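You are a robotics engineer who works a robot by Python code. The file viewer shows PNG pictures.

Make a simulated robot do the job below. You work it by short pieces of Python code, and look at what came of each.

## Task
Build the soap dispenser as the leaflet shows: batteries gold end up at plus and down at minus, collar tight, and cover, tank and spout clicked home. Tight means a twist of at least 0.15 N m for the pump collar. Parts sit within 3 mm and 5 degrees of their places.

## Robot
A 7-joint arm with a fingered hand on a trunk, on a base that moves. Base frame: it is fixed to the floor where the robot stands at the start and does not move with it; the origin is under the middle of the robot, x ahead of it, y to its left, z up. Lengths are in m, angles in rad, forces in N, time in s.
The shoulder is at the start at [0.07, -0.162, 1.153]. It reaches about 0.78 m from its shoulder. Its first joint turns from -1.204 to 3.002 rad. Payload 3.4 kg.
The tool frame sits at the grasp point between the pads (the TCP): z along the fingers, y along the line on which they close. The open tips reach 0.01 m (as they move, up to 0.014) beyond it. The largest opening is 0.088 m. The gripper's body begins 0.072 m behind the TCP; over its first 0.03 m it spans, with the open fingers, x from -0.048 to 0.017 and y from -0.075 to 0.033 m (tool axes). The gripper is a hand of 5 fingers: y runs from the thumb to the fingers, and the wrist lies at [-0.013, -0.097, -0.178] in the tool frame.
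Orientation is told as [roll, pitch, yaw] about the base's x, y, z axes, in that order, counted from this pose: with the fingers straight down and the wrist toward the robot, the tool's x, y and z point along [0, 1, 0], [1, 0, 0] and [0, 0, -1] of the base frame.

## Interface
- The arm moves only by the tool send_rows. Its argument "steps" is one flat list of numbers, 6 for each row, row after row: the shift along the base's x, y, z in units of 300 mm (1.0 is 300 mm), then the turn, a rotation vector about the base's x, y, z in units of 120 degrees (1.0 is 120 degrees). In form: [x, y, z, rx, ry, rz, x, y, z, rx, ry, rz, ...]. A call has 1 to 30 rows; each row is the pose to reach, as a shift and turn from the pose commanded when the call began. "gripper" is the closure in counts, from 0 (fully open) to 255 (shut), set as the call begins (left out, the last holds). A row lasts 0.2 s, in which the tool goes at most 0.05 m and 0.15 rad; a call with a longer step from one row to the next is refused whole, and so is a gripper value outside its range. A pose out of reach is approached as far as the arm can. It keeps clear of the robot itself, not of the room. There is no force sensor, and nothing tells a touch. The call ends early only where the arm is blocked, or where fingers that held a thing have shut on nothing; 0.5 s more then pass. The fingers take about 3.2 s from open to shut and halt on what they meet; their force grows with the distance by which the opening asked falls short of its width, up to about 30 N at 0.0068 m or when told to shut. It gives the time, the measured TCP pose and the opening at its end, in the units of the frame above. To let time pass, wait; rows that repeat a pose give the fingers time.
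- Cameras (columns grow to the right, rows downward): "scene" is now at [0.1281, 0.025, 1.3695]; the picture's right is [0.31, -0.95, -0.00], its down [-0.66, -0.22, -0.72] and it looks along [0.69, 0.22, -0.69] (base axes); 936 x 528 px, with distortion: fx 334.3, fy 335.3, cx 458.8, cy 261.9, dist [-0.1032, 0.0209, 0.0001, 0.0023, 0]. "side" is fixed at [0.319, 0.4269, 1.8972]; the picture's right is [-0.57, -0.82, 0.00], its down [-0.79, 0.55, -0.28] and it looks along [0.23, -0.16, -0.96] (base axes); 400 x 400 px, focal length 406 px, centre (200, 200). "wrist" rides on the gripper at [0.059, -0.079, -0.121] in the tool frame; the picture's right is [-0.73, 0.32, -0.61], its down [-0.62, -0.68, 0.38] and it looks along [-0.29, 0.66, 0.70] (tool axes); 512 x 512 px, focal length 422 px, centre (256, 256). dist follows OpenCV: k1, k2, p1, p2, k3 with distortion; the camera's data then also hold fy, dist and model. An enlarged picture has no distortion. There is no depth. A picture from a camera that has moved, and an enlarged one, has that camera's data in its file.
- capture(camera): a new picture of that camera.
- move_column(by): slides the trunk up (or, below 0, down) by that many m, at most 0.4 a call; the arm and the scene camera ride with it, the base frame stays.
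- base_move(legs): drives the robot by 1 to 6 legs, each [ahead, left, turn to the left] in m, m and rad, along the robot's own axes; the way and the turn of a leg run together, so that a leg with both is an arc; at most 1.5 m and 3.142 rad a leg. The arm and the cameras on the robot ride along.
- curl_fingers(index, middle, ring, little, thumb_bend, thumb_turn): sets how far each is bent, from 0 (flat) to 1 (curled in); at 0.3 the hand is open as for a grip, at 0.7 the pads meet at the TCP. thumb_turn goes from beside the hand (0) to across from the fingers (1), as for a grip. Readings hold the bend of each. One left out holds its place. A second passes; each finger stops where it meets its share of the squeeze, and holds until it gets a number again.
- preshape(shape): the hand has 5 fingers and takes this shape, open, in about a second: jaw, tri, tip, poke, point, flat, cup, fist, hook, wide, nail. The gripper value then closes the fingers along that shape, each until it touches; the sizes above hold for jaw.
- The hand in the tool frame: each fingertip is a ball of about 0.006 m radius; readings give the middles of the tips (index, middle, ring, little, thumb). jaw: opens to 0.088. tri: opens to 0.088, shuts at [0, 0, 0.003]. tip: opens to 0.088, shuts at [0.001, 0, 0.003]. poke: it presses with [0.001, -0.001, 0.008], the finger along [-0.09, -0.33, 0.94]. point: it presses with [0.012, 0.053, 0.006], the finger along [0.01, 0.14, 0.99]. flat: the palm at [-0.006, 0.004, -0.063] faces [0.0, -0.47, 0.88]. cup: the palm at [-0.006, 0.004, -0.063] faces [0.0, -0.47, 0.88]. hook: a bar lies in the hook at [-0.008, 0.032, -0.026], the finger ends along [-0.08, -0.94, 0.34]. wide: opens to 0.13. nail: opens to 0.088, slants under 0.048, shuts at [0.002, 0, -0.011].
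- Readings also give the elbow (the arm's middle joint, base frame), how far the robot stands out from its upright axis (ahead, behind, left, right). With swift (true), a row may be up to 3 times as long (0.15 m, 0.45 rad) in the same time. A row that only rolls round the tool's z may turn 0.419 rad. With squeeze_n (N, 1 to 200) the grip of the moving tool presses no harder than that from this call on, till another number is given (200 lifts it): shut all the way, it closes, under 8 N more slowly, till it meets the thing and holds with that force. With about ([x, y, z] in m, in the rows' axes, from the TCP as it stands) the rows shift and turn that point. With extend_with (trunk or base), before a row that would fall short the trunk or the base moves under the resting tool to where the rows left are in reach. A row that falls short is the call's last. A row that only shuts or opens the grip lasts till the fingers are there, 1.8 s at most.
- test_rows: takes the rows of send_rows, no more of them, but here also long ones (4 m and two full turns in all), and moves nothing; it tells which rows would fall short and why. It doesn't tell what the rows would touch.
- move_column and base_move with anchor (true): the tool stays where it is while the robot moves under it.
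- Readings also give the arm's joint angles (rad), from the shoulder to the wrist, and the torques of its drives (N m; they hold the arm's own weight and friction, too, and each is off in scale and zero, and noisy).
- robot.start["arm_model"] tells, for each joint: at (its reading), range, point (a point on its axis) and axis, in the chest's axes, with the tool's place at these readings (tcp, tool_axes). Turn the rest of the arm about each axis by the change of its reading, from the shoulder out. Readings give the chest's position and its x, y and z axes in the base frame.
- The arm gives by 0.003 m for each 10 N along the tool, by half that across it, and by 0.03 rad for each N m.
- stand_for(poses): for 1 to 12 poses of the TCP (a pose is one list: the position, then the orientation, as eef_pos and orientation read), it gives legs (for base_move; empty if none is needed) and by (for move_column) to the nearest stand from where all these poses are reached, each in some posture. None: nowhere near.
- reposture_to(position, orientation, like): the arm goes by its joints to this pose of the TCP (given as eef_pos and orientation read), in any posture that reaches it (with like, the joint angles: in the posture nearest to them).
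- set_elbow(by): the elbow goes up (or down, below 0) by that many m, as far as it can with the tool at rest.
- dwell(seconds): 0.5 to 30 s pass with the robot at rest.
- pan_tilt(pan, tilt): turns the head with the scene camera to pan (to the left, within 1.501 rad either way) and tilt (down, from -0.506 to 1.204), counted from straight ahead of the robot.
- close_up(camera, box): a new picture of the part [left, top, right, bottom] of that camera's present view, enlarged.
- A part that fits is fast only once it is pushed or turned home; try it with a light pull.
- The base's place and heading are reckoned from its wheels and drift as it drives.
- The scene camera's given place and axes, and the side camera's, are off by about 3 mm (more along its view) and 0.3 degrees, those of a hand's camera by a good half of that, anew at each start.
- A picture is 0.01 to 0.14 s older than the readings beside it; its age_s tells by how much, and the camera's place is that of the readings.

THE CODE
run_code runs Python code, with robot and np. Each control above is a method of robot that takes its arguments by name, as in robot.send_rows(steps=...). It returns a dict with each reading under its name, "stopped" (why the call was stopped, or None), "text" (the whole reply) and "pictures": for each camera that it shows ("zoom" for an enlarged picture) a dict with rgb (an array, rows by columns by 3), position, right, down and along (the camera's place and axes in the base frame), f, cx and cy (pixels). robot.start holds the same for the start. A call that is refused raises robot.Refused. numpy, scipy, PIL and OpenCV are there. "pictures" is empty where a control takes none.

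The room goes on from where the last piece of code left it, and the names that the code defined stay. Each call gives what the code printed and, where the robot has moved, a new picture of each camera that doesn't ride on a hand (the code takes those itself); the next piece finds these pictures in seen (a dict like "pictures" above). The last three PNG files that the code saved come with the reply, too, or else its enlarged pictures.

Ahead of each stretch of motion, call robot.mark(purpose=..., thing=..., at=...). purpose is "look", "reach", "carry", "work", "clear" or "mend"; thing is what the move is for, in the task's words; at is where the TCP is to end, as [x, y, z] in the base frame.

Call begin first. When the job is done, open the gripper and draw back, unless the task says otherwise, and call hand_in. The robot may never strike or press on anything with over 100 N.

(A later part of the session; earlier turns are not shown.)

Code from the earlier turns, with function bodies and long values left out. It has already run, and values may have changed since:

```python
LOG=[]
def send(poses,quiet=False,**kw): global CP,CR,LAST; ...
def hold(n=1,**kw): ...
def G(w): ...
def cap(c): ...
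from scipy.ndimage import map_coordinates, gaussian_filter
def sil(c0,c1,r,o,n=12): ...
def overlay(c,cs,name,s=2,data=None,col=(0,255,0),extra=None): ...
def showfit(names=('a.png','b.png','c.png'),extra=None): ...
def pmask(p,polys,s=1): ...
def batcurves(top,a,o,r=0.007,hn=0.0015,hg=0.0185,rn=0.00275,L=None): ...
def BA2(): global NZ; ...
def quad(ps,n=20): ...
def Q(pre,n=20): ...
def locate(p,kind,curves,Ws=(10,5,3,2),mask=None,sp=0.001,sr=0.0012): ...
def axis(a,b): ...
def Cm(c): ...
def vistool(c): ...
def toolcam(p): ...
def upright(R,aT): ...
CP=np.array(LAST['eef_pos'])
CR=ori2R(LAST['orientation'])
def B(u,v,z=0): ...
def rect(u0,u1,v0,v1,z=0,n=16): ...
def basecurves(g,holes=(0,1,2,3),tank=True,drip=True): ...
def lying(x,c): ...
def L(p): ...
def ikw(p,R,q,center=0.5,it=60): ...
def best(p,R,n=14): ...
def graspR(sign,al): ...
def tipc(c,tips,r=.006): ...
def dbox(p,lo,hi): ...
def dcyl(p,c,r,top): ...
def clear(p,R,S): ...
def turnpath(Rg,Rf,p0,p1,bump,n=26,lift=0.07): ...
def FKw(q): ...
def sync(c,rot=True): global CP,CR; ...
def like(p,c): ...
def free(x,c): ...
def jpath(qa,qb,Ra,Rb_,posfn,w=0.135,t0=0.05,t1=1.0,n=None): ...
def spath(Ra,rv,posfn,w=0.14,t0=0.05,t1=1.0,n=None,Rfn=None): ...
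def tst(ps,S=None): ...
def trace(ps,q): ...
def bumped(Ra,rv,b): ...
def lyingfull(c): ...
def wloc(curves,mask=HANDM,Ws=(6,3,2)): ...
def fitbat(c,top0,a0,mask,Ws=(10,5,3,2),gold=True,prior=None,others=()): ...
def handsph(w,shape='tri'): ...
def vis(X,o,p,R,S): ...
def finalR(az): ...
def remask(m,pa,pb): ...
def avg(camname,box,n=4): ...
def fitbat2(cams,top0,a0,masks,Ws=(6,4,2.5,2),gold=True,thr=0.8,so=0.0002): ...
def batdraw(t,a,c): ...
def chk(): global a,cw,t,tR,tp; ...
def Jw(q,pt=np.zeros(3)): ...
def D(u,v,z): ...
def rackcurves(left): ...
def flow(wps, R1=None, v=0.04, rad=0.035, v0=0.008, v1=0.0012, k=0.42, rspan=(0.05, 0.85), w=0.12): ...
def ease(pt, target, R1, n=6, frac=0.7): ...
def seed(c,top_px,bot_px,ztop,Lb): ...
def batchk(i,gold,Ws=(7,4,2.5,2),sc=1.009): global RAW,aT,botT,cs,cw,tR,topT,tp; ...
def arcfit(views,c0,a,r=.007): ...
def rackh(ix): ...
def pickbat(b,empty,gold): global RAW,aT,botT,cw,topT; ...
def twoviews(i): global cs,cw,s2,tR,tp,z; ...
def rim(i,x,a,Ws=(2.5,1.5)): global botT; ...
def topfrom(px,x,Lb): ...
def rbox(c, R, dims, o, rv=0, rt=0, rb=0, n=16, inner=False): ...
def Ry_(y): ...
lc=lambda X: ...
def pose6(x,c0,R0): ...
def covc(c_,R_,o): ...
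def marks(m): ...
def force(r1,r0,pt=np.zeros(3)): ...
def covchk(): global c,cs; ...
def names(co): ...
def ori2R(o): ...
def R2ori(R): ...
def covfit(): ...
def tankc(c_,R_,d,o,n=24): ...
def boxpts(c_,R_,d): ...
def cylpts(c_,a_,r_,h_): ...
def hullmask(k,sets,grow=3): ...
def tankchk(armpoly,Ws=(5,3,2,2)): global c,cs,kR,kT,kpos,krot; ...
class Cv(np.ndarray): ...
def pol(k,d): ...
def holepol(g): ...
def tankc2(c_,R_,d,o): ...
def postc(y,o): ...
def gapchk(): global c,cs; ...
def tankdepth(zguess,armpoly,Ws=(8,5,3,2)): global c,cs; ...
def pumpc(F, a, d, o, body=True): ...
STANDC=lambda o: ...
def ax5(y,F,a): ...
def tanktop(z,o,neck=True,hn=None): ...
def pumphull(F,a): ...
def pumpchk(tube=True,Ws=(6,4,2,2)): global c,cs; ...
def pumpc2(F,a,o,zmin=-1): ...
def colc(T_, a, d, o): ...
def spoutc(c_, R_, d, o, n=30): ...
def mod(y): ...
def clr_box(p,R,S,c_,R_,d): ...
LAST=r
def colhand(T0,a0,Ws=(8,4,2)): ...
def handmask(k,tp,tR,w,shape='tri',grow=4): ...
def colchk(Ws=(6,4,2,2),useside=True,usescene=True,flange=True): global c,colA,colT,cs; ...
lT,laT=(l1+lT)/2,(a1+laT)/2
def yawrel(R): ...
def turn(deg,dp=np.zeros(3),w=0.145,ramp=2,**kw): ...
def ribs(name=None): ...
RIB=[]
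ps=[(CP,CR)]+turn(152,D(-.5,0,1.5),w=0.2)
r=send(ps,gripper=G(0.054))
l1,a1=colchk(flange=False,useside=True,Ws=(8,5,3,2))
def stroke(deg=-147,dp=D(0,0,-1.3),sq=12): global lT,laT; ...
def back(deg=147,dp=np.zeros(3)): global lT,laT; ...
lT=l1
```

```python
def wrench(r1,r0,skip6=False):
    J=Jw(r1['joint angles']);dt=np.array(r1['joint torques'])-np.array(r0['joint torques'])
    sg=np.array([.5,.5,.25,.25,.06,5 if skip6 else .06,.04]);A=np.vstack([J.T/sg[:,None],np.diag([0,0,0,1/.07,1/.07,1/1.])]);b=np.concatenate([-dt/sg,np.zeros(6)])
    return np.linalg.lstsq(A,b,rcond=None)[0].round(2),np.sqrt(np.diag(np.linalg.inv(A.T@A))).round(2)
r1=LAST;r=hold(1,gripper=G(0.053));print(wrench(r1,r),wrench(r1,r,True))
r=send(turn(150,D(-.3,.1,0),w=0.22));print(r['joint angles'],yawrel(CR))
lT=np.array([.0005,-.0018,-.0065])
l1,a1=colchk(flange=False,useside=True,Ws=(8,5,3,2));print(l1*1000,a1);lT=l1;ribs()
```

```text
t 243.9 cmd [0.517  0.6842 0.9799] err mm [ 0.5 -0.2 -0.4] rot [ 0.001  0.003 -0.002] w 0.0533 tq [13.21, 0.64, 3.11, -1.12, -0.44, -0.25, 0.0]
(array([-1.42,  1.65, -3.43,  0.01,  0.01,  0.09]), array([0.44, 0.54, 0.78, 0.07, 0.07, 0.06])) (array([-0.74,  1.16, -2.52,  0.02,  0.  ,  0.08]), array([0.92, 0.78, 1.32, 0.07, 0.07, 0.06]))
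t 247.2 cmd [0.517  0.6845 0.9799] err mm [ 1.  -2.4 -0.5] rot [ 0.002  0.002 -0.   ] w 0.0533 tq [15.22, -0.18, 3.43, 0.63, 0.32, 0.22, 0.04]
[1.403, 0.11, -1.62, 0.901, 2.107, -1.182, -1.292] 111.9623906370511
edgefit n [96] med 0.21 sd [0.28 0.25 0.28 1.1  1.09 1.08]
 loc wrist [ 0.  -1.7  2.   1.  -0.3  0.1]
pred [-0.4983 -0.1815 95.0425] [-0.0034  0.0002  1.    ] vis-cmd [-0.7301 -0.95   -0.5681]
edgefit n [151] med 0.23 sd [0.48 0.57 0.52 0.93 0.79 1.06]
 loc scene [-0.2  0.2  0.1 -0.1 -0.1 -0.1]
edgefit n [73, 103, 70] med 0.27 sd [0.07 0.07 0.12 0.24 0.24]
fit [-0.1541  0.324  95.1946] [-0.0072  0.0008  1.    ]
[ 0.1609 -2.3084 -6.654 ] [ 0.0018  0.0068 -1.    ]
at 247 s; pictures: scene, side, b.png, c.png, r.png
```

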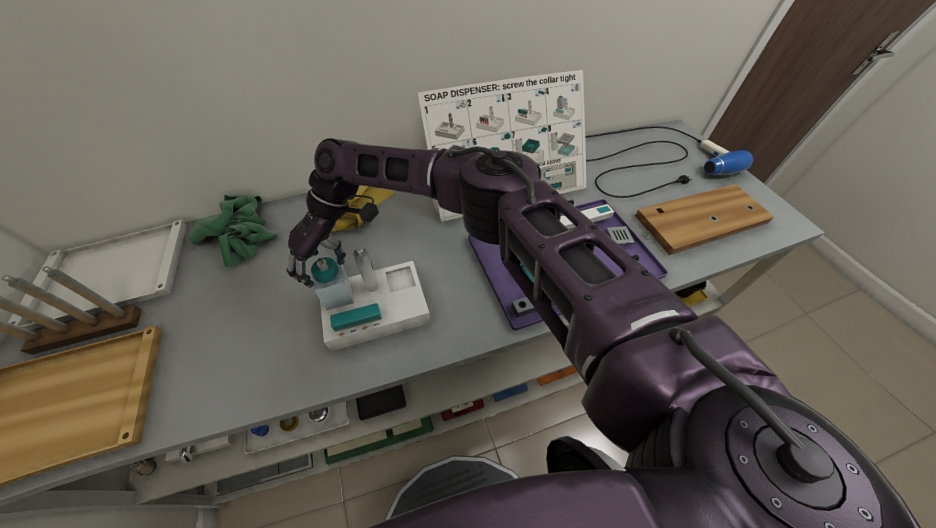

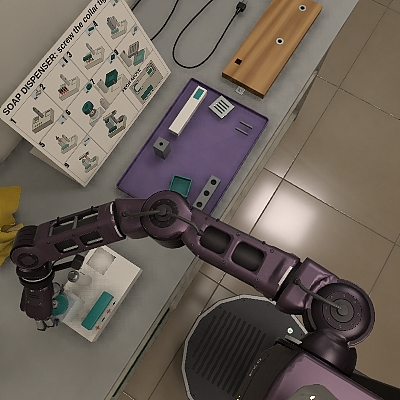

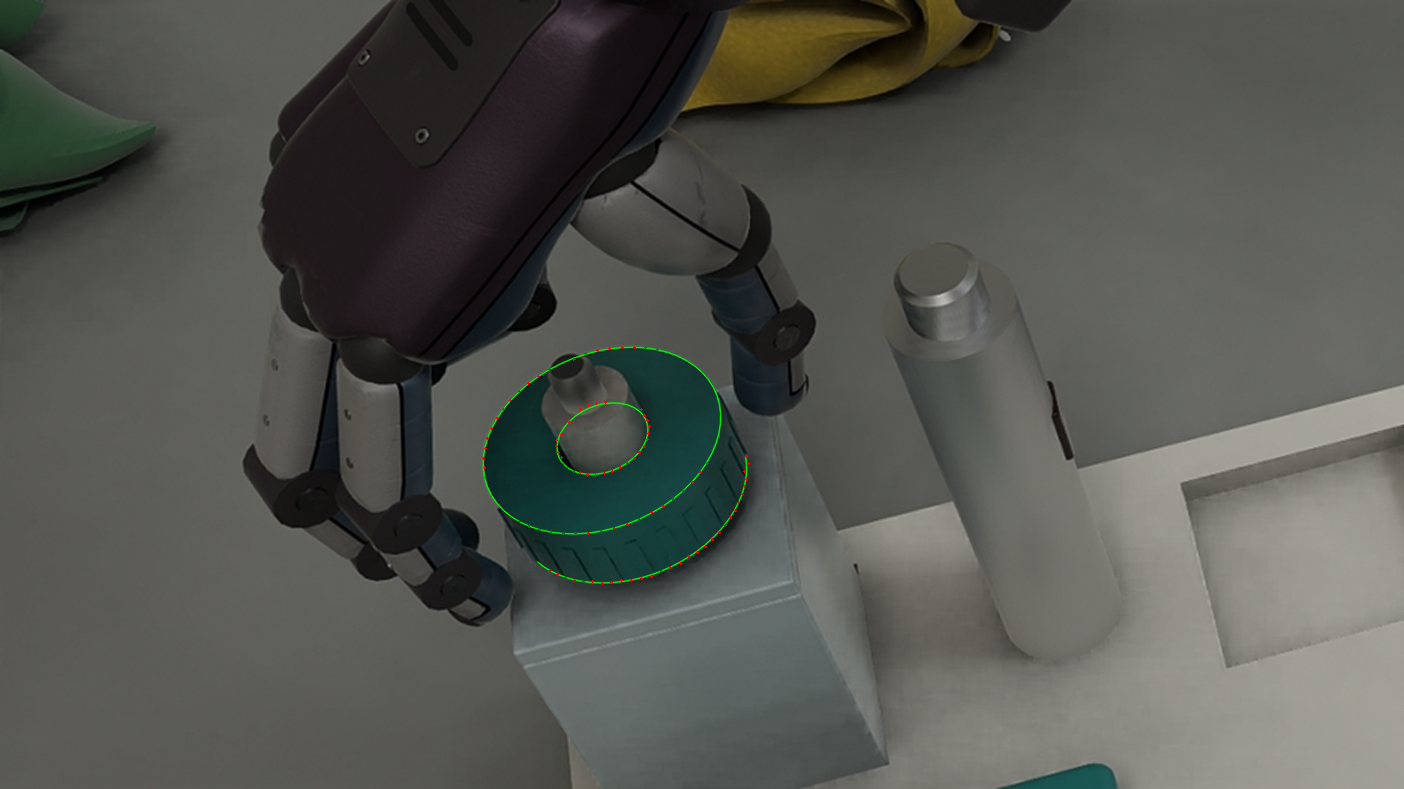

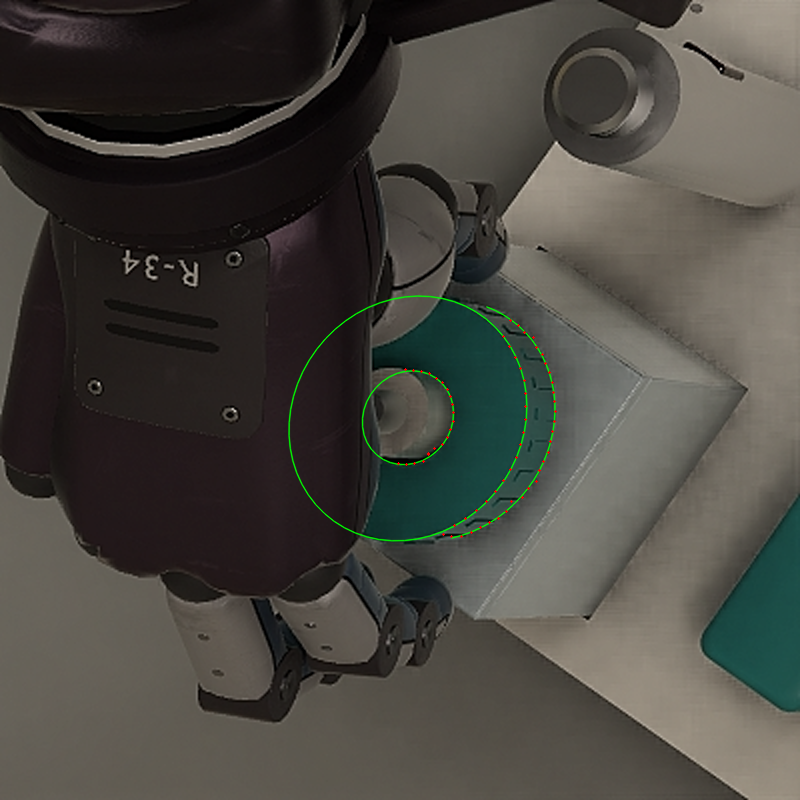

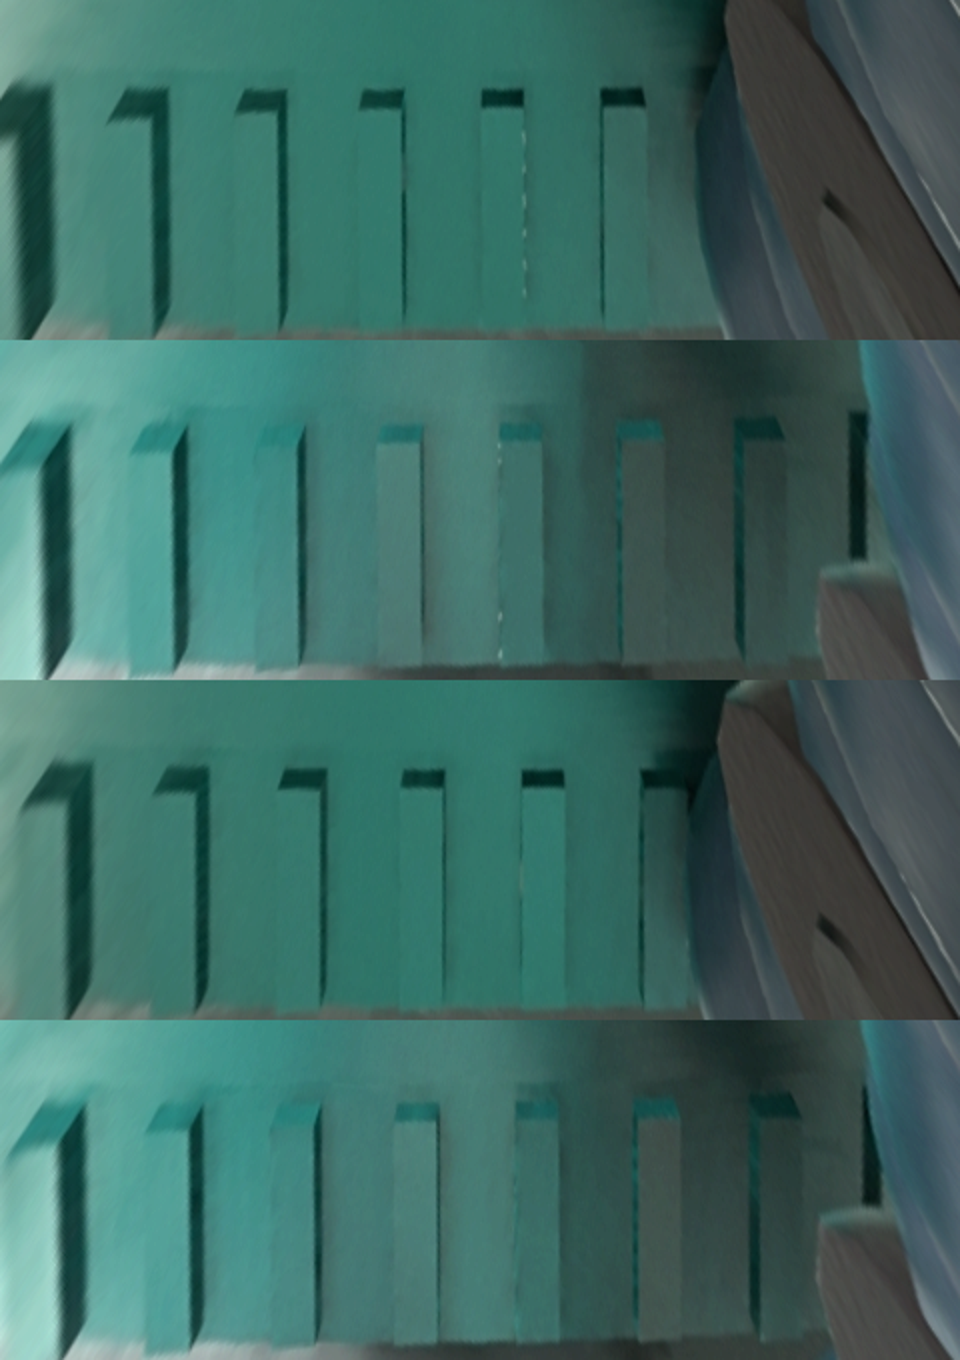

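```python
def ribphase(im):
    g=im[55:145].astype(float).sum(2).mean(0);g=np.log(g);e=np.abs(np.gradient(gaussian_filter(g,1)));e=np.sqrt(e)
    t=np.arange(len(e))*.25;ph=np.arange(0,15,.1)
    sc=[sum(np.interp(p+k*15+s,t,e) for k in range(1,6) for s in(-2.7,2.7) if 20<p+k*15<=80) for p in ph]
    return ph[int(np.argmax(sc))]
print([round(ribphase(i),1) for i in RIB])
def part(deg,dp,first=False):
    global lT,laT
    p0=ribphase(RIB[-1]);r0=LAST
    r=send(([(CP,CR)] if first else [])+turn(deg,dp,w=0.16),**(dict(gripper=G(0.034),squeeze_n=12) if first else {}));print(r['fingertips'],yawrel(CR))
    l1,a1=colhand(lT,laT);lT=l1;ribs();d=(ribphase(RIB[-1])-p0+3)%15-3;print('rib lag',d)
    return d
for i in range(3):
    d_=part(-50,D(0,0,-.42),i==0)
    ft=np.array(LAST['fingertips'])
    if abs(d_)>2.2 or abs(ft[4,0]+.0003)>.0022: break
```

```text
[np.float64(3.2), np.float64(4.6), np.float64(7.9), np.float64(3.0), np.float64(4.7), np.float64(8.1), np.float64(7.3)]
t 249.9 cmd [0.517  0.6845 0.9794] err mm [ 1.8 -1.1  0.5] rot [ 0.001 -0.001 -0.003] w 0.0374 tq [14.97, 0.23, 4.95, -1.64, -0.14, 0.52, -0.04]
[[0.0089, 0.0238, 0.0031], [-0.0068, 0.024, 0.0026], [-0.0211, -0.0036, -0.0552], [-0.0309, -0.0049, -0.0594], [-0.0003, -0.0274, 0.0021]] 61.96239063705112
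edgefit n [76] med 0.28 sd [0.21 0.35 0.64 0.47 0.62]
collar in hand [ 0.7317 -2.2624 -6.9927] [-0.0008 -0.0047 -1.    ]
rib lag 1.0
t 251.8 cmd [0.517  0.6845 0.979 ] err mm [ 2.2 -1.3  0.6] rot [-0.002 -0.002 -0.004] w 0.037 tq [14.58, 0.1, 4.54, -0.88, -0.58, -0.02, -0.01]
[[0.0075, 0.0242, 0.0037], [-0.0068, 0.024, 0.0026], [-0.0211, -0.0036, -0.0552], [-0.0309, -0.0049, -0.0594], [-0.0003, -0.0274, 0.0021]] 11.962390637051122
edgefit n [77] med 0.24 sd [0.19 0.32 0.55 0.45 0.55]
collar in hand [ 0.3854 -1.7948 -6.4876] [-0.0035 -0.0008 -1.    ]
rib lag 1.1999999999999993
t 253.7 cmd [0.517  0.6845 0.9786] err mm [ 2.  -0.5  0.6] rot [ 0.005  0.003 -0.002] w 0.0375 tq [14.14, 0.81, 3.7, -1.18, -0.42, -0.18, -0.01]
[[0.0073, 0.0241, 0.0032], [-0.0078, 0.0249, 0.0027], [-0.0211, -0.0036, -0.0552], [-0.0309, -0.0049, -0.0594], [-0.0008, -0.027, 0.0018]] -38.03760936294887
edgefit n [72] med 0.2 sd [0.24 0.39 0.71 0.46 0.56]
collar in hand [-0.0106 -1.8699 -6.7139] [ 0.0007  0.0008 -1.    ]
rib lag 0.20000000000000107
at 254 s; pictures: scene, side, a.png, r.png
```

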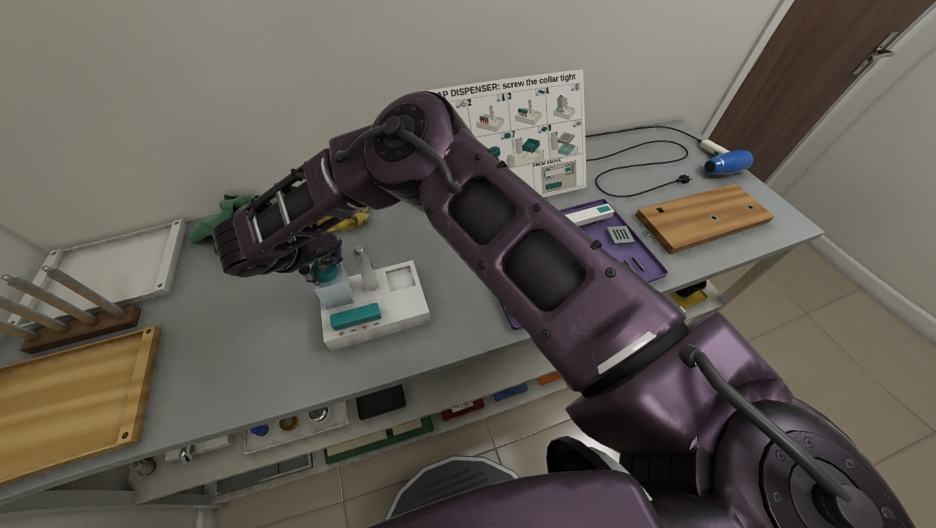

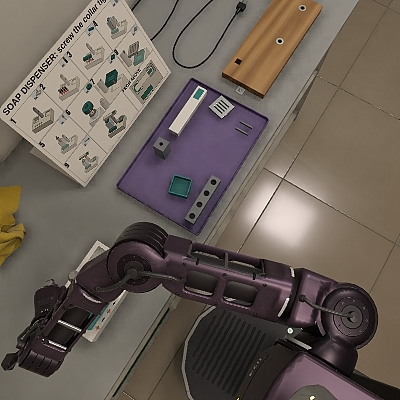

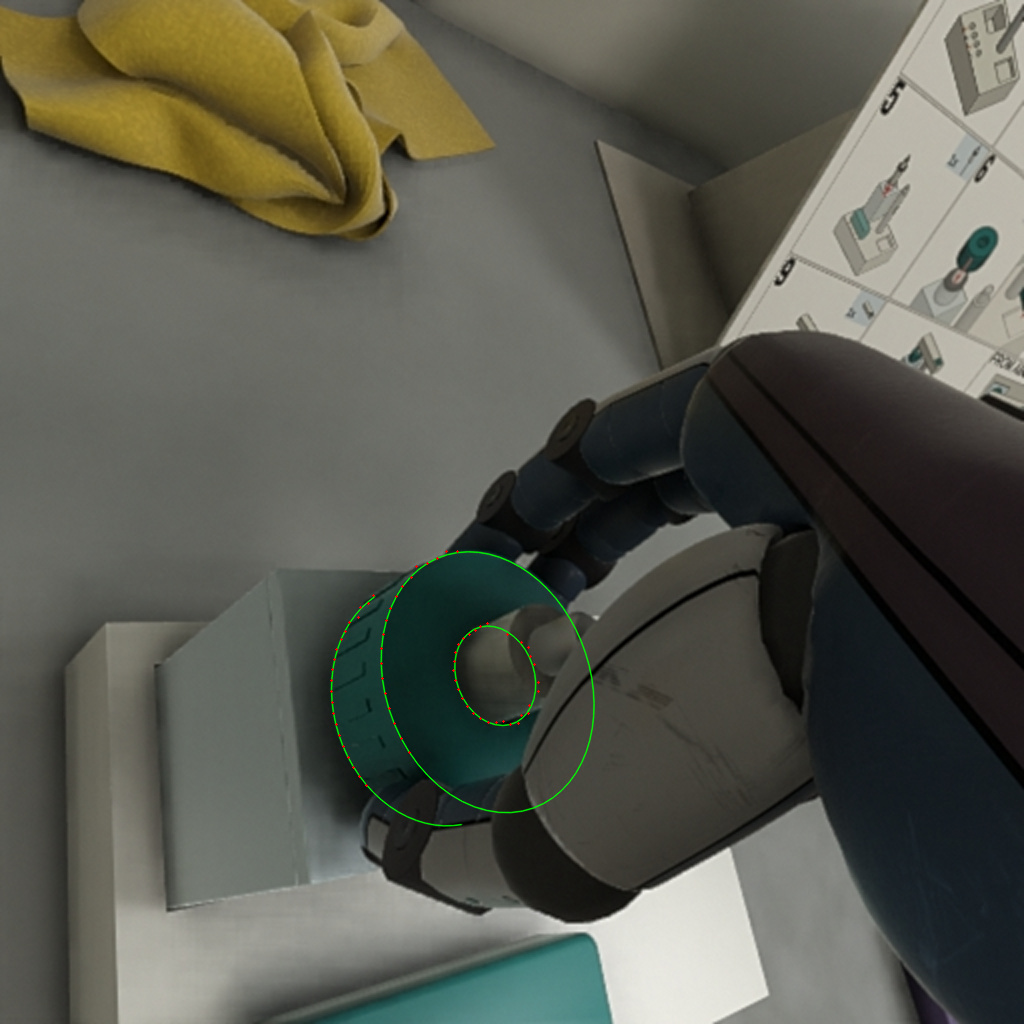

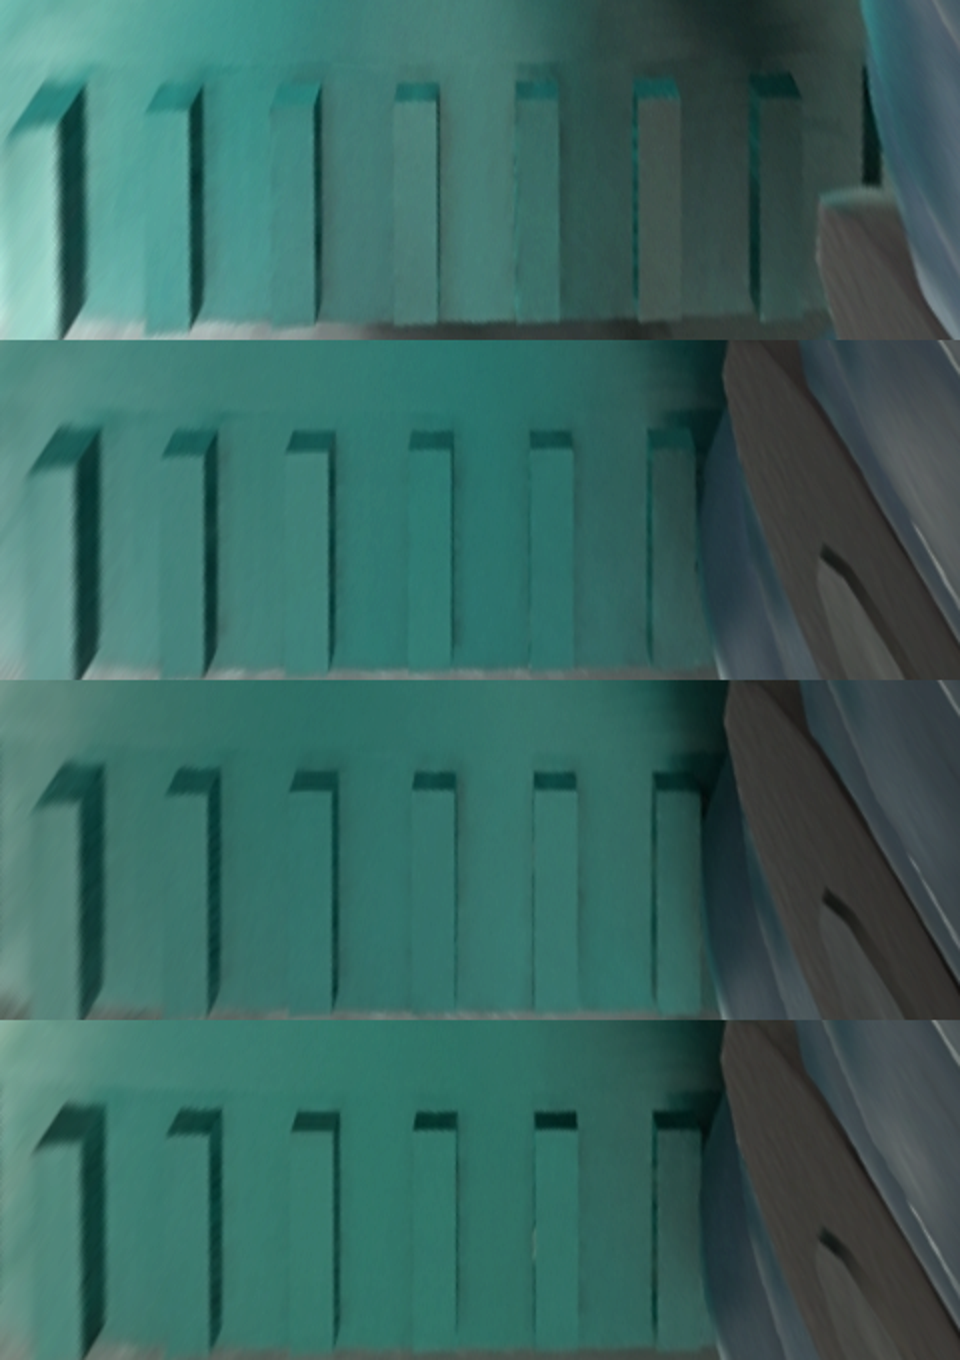

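```python
back(155,D(0,0,0.3));ribs();rfree=LAST
```

```text
t 257.8 cmd [0.517  0.6845 0.9789] err mm [ 0.8 -1.6  0.9] rot [ 0.006 -0.001 -0.003] w 0.0537 tq [15.23, -1.46, 3.17, 0.41, 0.33, 0.17, 0.05]
[1.421, 0.066, -1.663, 0.815, 2.18, -1.236, -1.417] 116.96239063705114
edgefit n [96] med 0.17 sd [0.29 0.24 0.25 1.09 1.09 1.1 ]
 loc wrist [ 0.8 -0.5  1.2  0.2  0.2  0.1]
pred [-0.5511  1.145  94.7258] [-0.001  -0.0028  1.    ] vis-cmd [-0.6035 -0.2481 -0.1344]
edgefit n [150] med 0.22 sd [0.48 0.57 0.51 0.93 0.79 1.06]
 loc scene [-0.3  0.3  0.3 -0.1 -0.  -0.1]
edgefit n [76, 104, 72] med 0.25 sd [0.07 0.07 0.12 0.23 0.23]
fit [-0.1137  0.2745 94.014 ] [-0.0057  0.0001  1.    ]
[ 0.9624 -1.8684 -6.0005] [-0.001   0.0064 -1.    ]
at 258 s; pictures: scene, side, b.png, c.png, r.png
```

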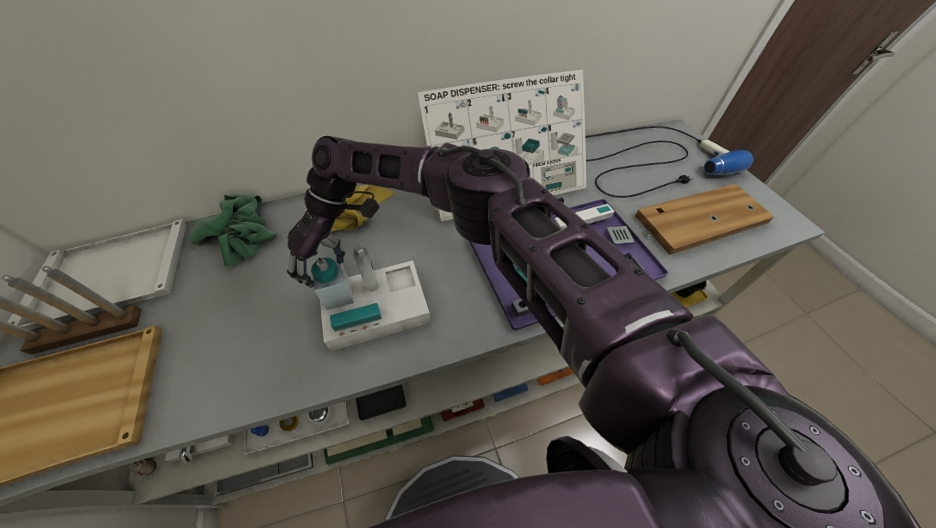

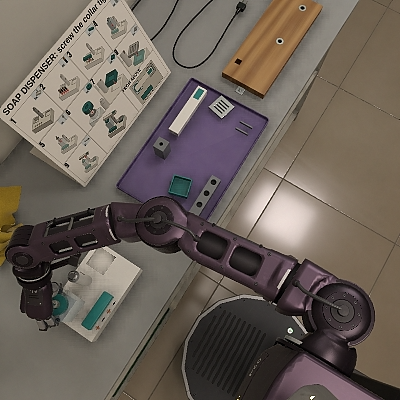

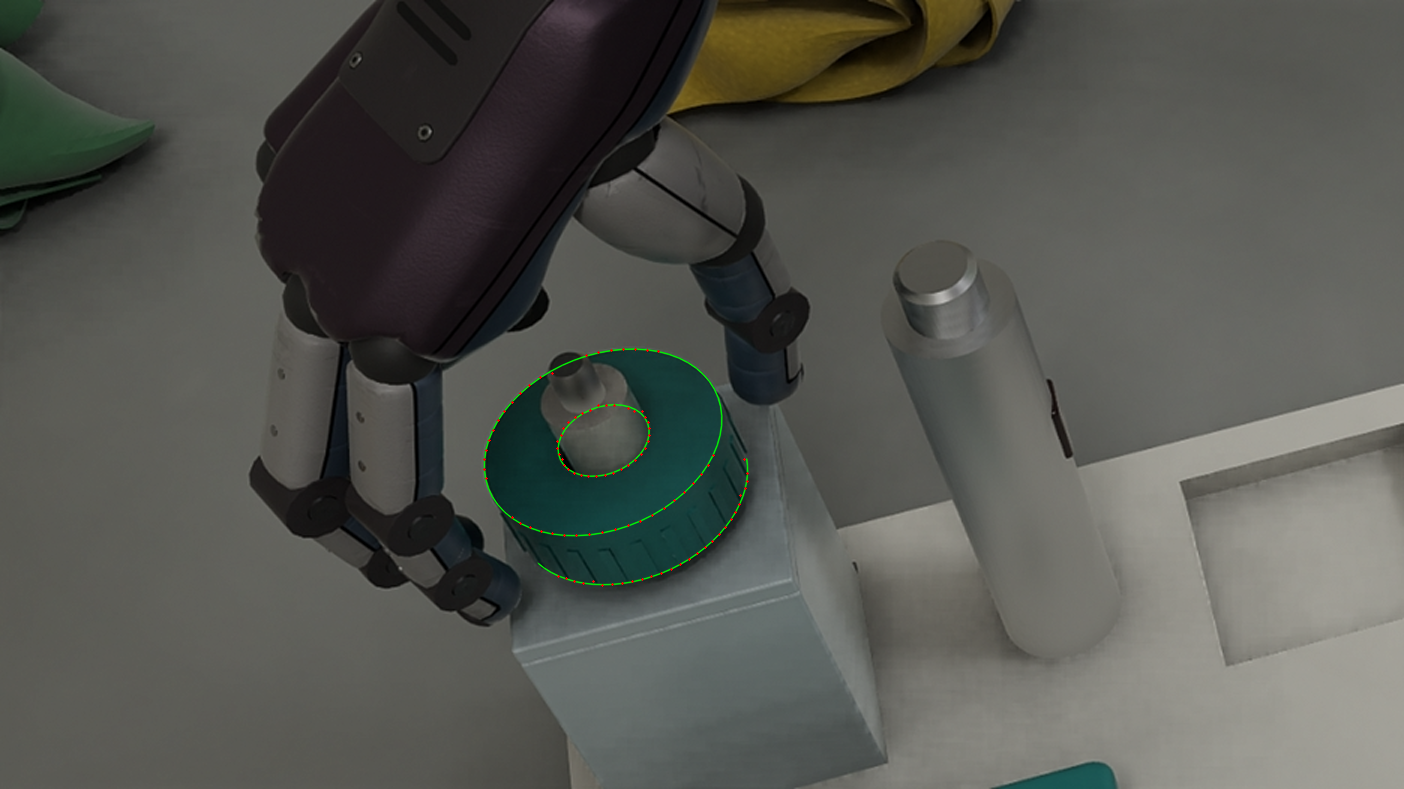

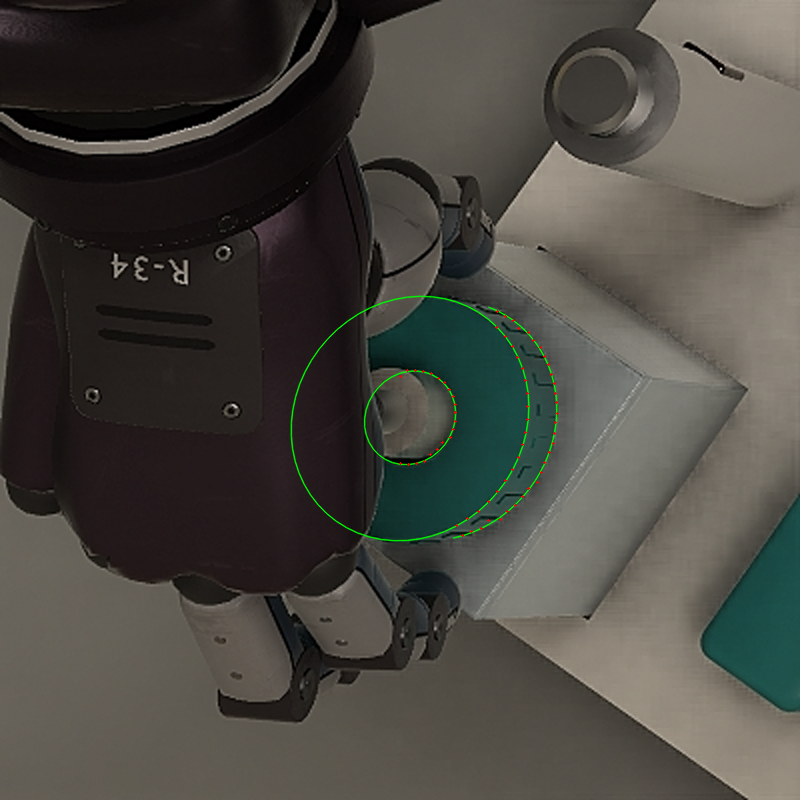

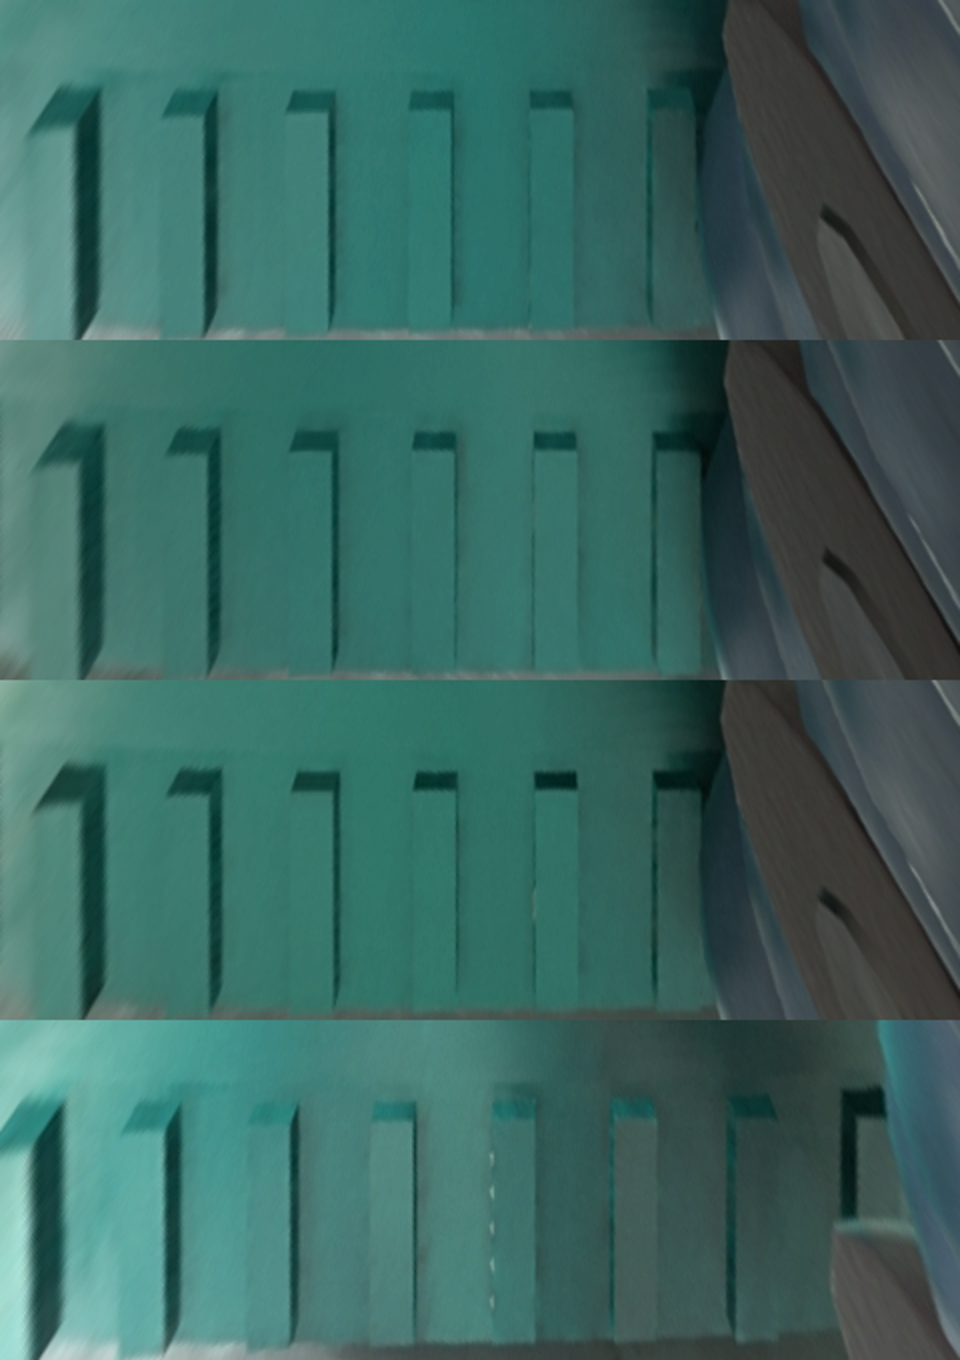

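```python
HIST=[]
for i,dg in enumerate((70,40,25,20)):
    d_=part(-dg,D(0,0,-dg/120),i==0);HIST.append(LAST)
    ft=np.array(LAST['fingertips'])
    if abs(d_)>(3 if i==0 else 2.0) or abs(ft[4,0]+.0003)>.0022: break
```

```text
t 260.8 cmd [0.517  0.6845 0.9783] err mm [ 1.2 -2.  -0.4] rot [ 0.002 -0.002  0.001] w 0.0369 tq [12.75, 0.65, 4.03, -0.51, -0.27, 0.03, 0.02]
[[0.0086, 0.0247, 0.0029], [-0.0074, 0.0242, 0.0035], [-0.021, -0.0049, -0.0552], [-0.031, -0.0053, -0.0595], [0.0007, -0.0264, 0.0031]] 46.96239063705114
edgefit n [73] med 0.22 sd [0.21 0.34 0.62 0.47 0.58]
collar in hand [ 1.0444 -1.4272 -6.1355] [-0.0004 -0.002  -1.    ]
rib lag 0.0
t 262.4 cmd [0.517  0.6845 0.978 ] err mm [ 1.  -2.4 -0.4] rot [ 0.002  0.001 -0.001] w 0.0363 tq [11.84, -0.44, 4.38, 0.44, -0.2, 0.2, 0.03]
[[0.0086, 0.0247, 0.0029], [-0.0074, 0.0242, 0.0035], [-0.0216, -0.0037, -0.0543], [-0.031, -0.0053, -0.0595], [0.0012, -0.0259, 0.003]] 6.962390637051143
edgefit n [75] med 0.22 sd [0.23 0.39 0.71 0.45 0.55]
collar in hand [ 1.1482 -1.5911 -6.4605] [ 0.0057  0.004  -1.    ]
rib lag 0.0
t 263.9 cmd [0.517  0.6845 0.9778] err mm [ 2.2 -2.  -0.2] rot [0.003 0.    0.003] w 0.0375 tq [12.86, -0.74, 4.22, -0.24, -0.18, 0.58, 0.01]
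[[0.0072, 0.0245, 0.0034], [-0.0074, 0.0242, 0.0035], [-0.0216, -0.0037, -0.0543], [-0.031, -0.0053, -0.0595], [0.0, -0.0261, 0.0024]] -18.037609362948857
edgefit n [72] med 0.2 sd [0.2  0.31 0.55 0.46 0.54]
collar in hand [ 0.7071 -1.5251 -6.5464] [ 0.0084  0.0076 -0.9999]
rib lag 0.3000000000000007
t 265.2 cmd [0.517  0.6845 0.9776] err mm [ 2.5 -1.5  0.4] rot [0.003 0.001 0.003] w 0.0365 tq [14.35, -0.72, 3.98, -1.93, -0.56, 0.17, 0.19]
[[0.0077, 0.0238, 0.0028], [-0.0076, 0.0242, 0.0029], [-0.0216, -0.0037, -0.0543], [-0.031, -0.0053, -0.0595], [-0.0015, -0.0262, 0.0022]] -38.03760936294886
edgefit n [74] med 0.21 sd [0.2  0.31 0.57 0.44 0.53]
collar in hand [ 0.0643 -1.6207 -5.8915] [ 0.0064  0.0065 -1.    ]
rib lag 3.499999999999999
at 265 s; pictures: scene, side, a.png, r.png
```

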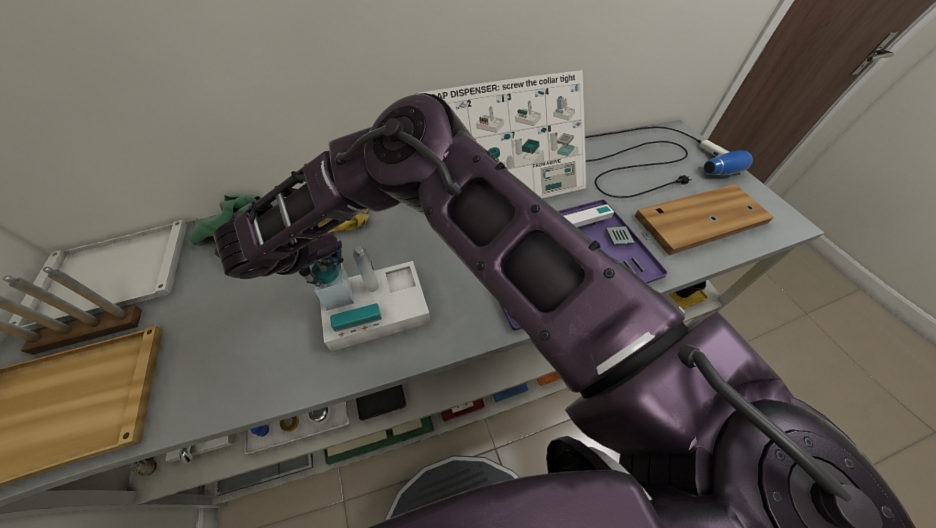

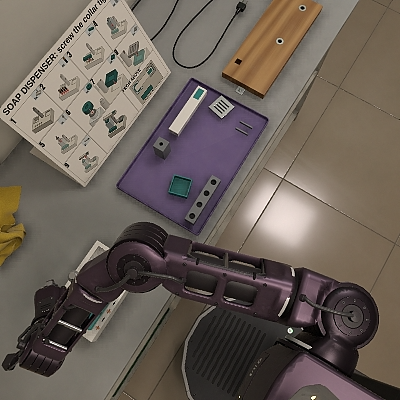

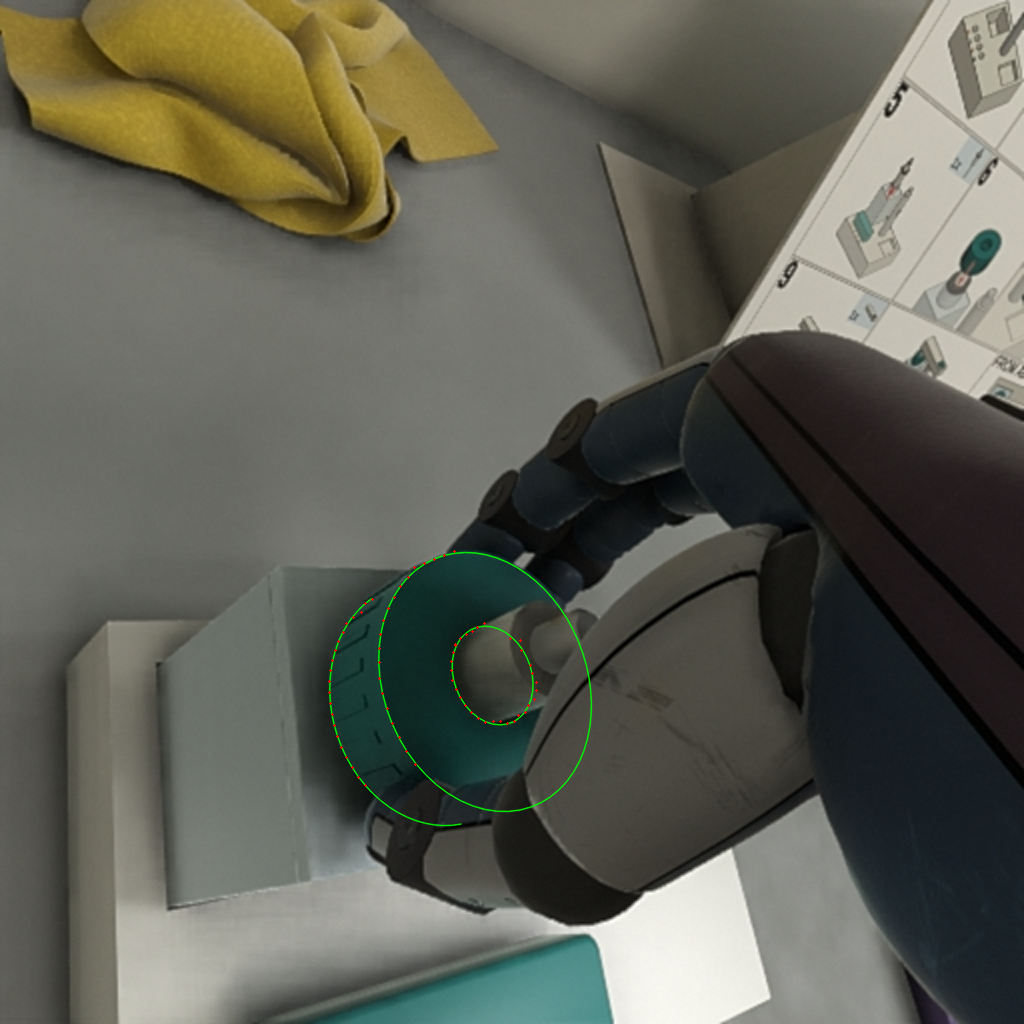

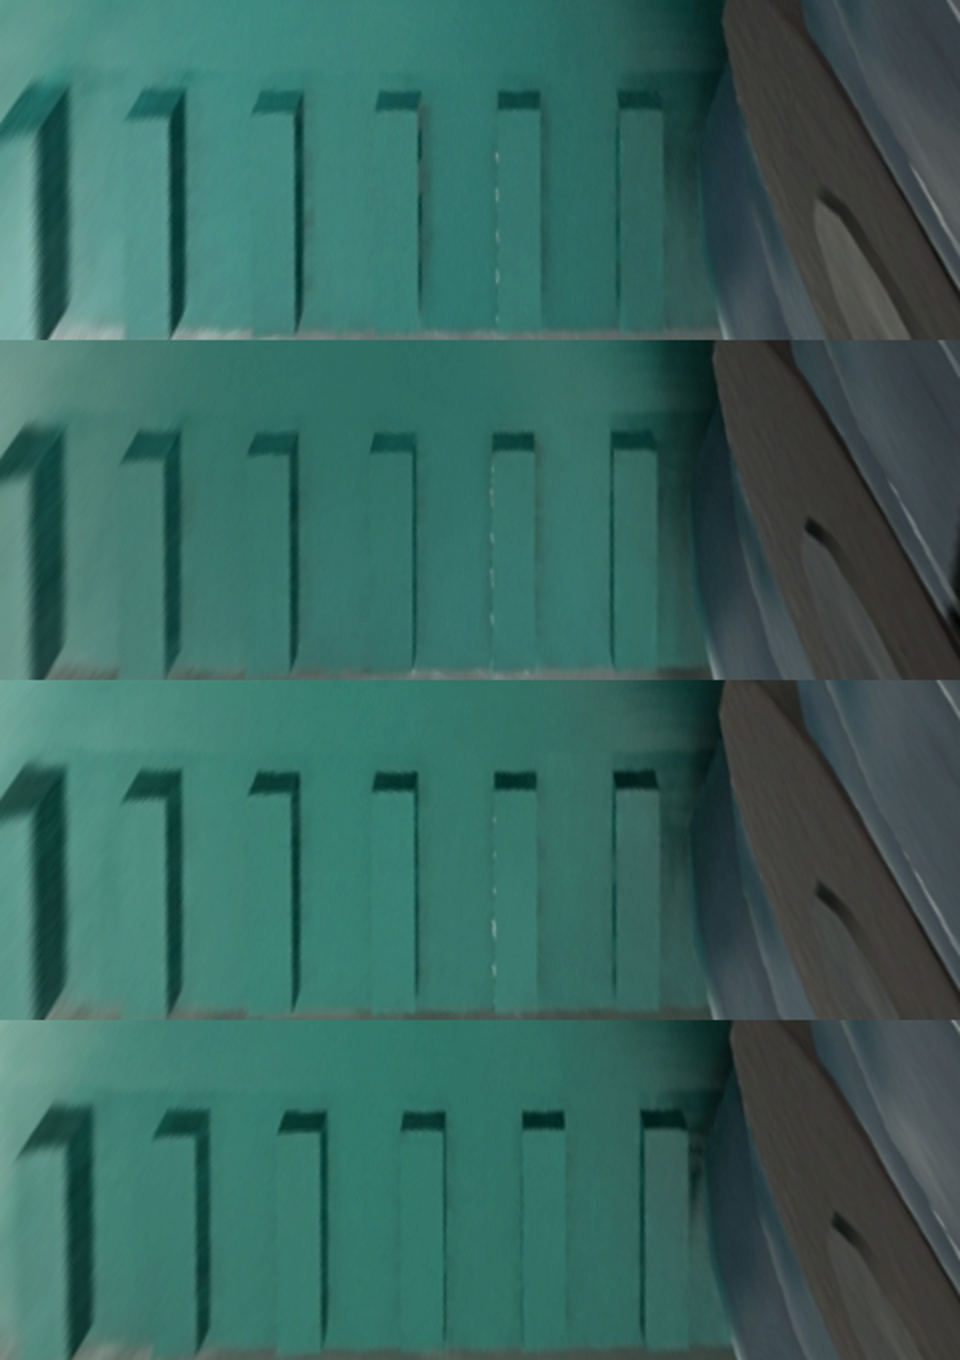

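```python
ref38=[e_[2] for e_ in LOG if abs(e_[2]['time']-243.9)<.05][0]
print(wrench(LAST,ref38),wrench(LAST,ref38,True),LAST['joint angles'],ref38['joint angles'])
ps=turn(-10,w=0.07);tst(ps,handsph(.04,'tri'))
p0=ribphase(RIB[-1]);r=send(ps);print(r['fingertips'],r['joint angles'])
l1,a1=colhand(lT,laT);lT=l1;ribs();print('lag',(ribphase(RIB[-1])-p0+3)%15-3);rtight=LAST
l1,a1=colchk(flange=False,useside=False,usescene=False)
```

```text
(array([ 2.84, -0.84, -1.21,  0.04,  0.01,  0.18]), array([0.44, 0.54, 0.79, 0.07, 0.07, 0.06])) (array([ 2.34, -0.48, -1.9 ,  0.03,  0.02,  0.19]), array([0.91, 0.78, 1.33, 0.07, 0.07, 0.06])) [1.702, -0.18, -2.145, 1.288, 1.321, -1.396, 2.243] [1.696, -0.169, -2.117, 1.288, 1.311, -1.424, 2.232]
4 every row is in reach [(117.1, 9), (75.9, 9), (19.8, 46)]
t 266.3 cmd [0.517  0.6845 0.9776] err mm [ 2.5 -1.9  0.5] rot [ 0.002 -0.002  0.006] w 0.0362 tq [13.41, 0.22, 3.38, -2.07, -0.25, -0.16, 0.26]
[[0.0067, 0.0239, 0.0039], [-0.0077, 0.025, 0.0025], [-0.0216, -0.0037, -0.0543], [-0.031, -0.0053, -0.0595], [-0.0003, -0.0271, 0.0023]] [1.733, -0.258, -2.225, 1.183, 1.491, -1.407, 2.323]
edgefit n [72] med 0.14 sd [0.21 0.32 0.59 0.47 0.54]
collar in hand [ 0.4016 -1.7464 -5.7488] [ 0.0061  0.0034 -1.    ]
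lag 3.0000000000000018
edgefit n [109] med 0.22 sd [0.33 0.25 0.34 1.11 1.12 1.1 ]
 loc wrist [-0.3  0.9  0.5  0.5 -0.9 -0.5]
pred [-0.085  -0.4072 93.3443] [0.007  0.0016 1.    ] vis-cmd [ 3.0512 -0.0337  0.7308]
edgefit n [73] med 0.18 sd [0.19 0.26 0.51 0.6  0.38]
fit [-0.0379 -0.3719 93.2575] [0.0084 0.0045 1.    ]
at 266 s; pictures: scene, side, r.png, a.png
```

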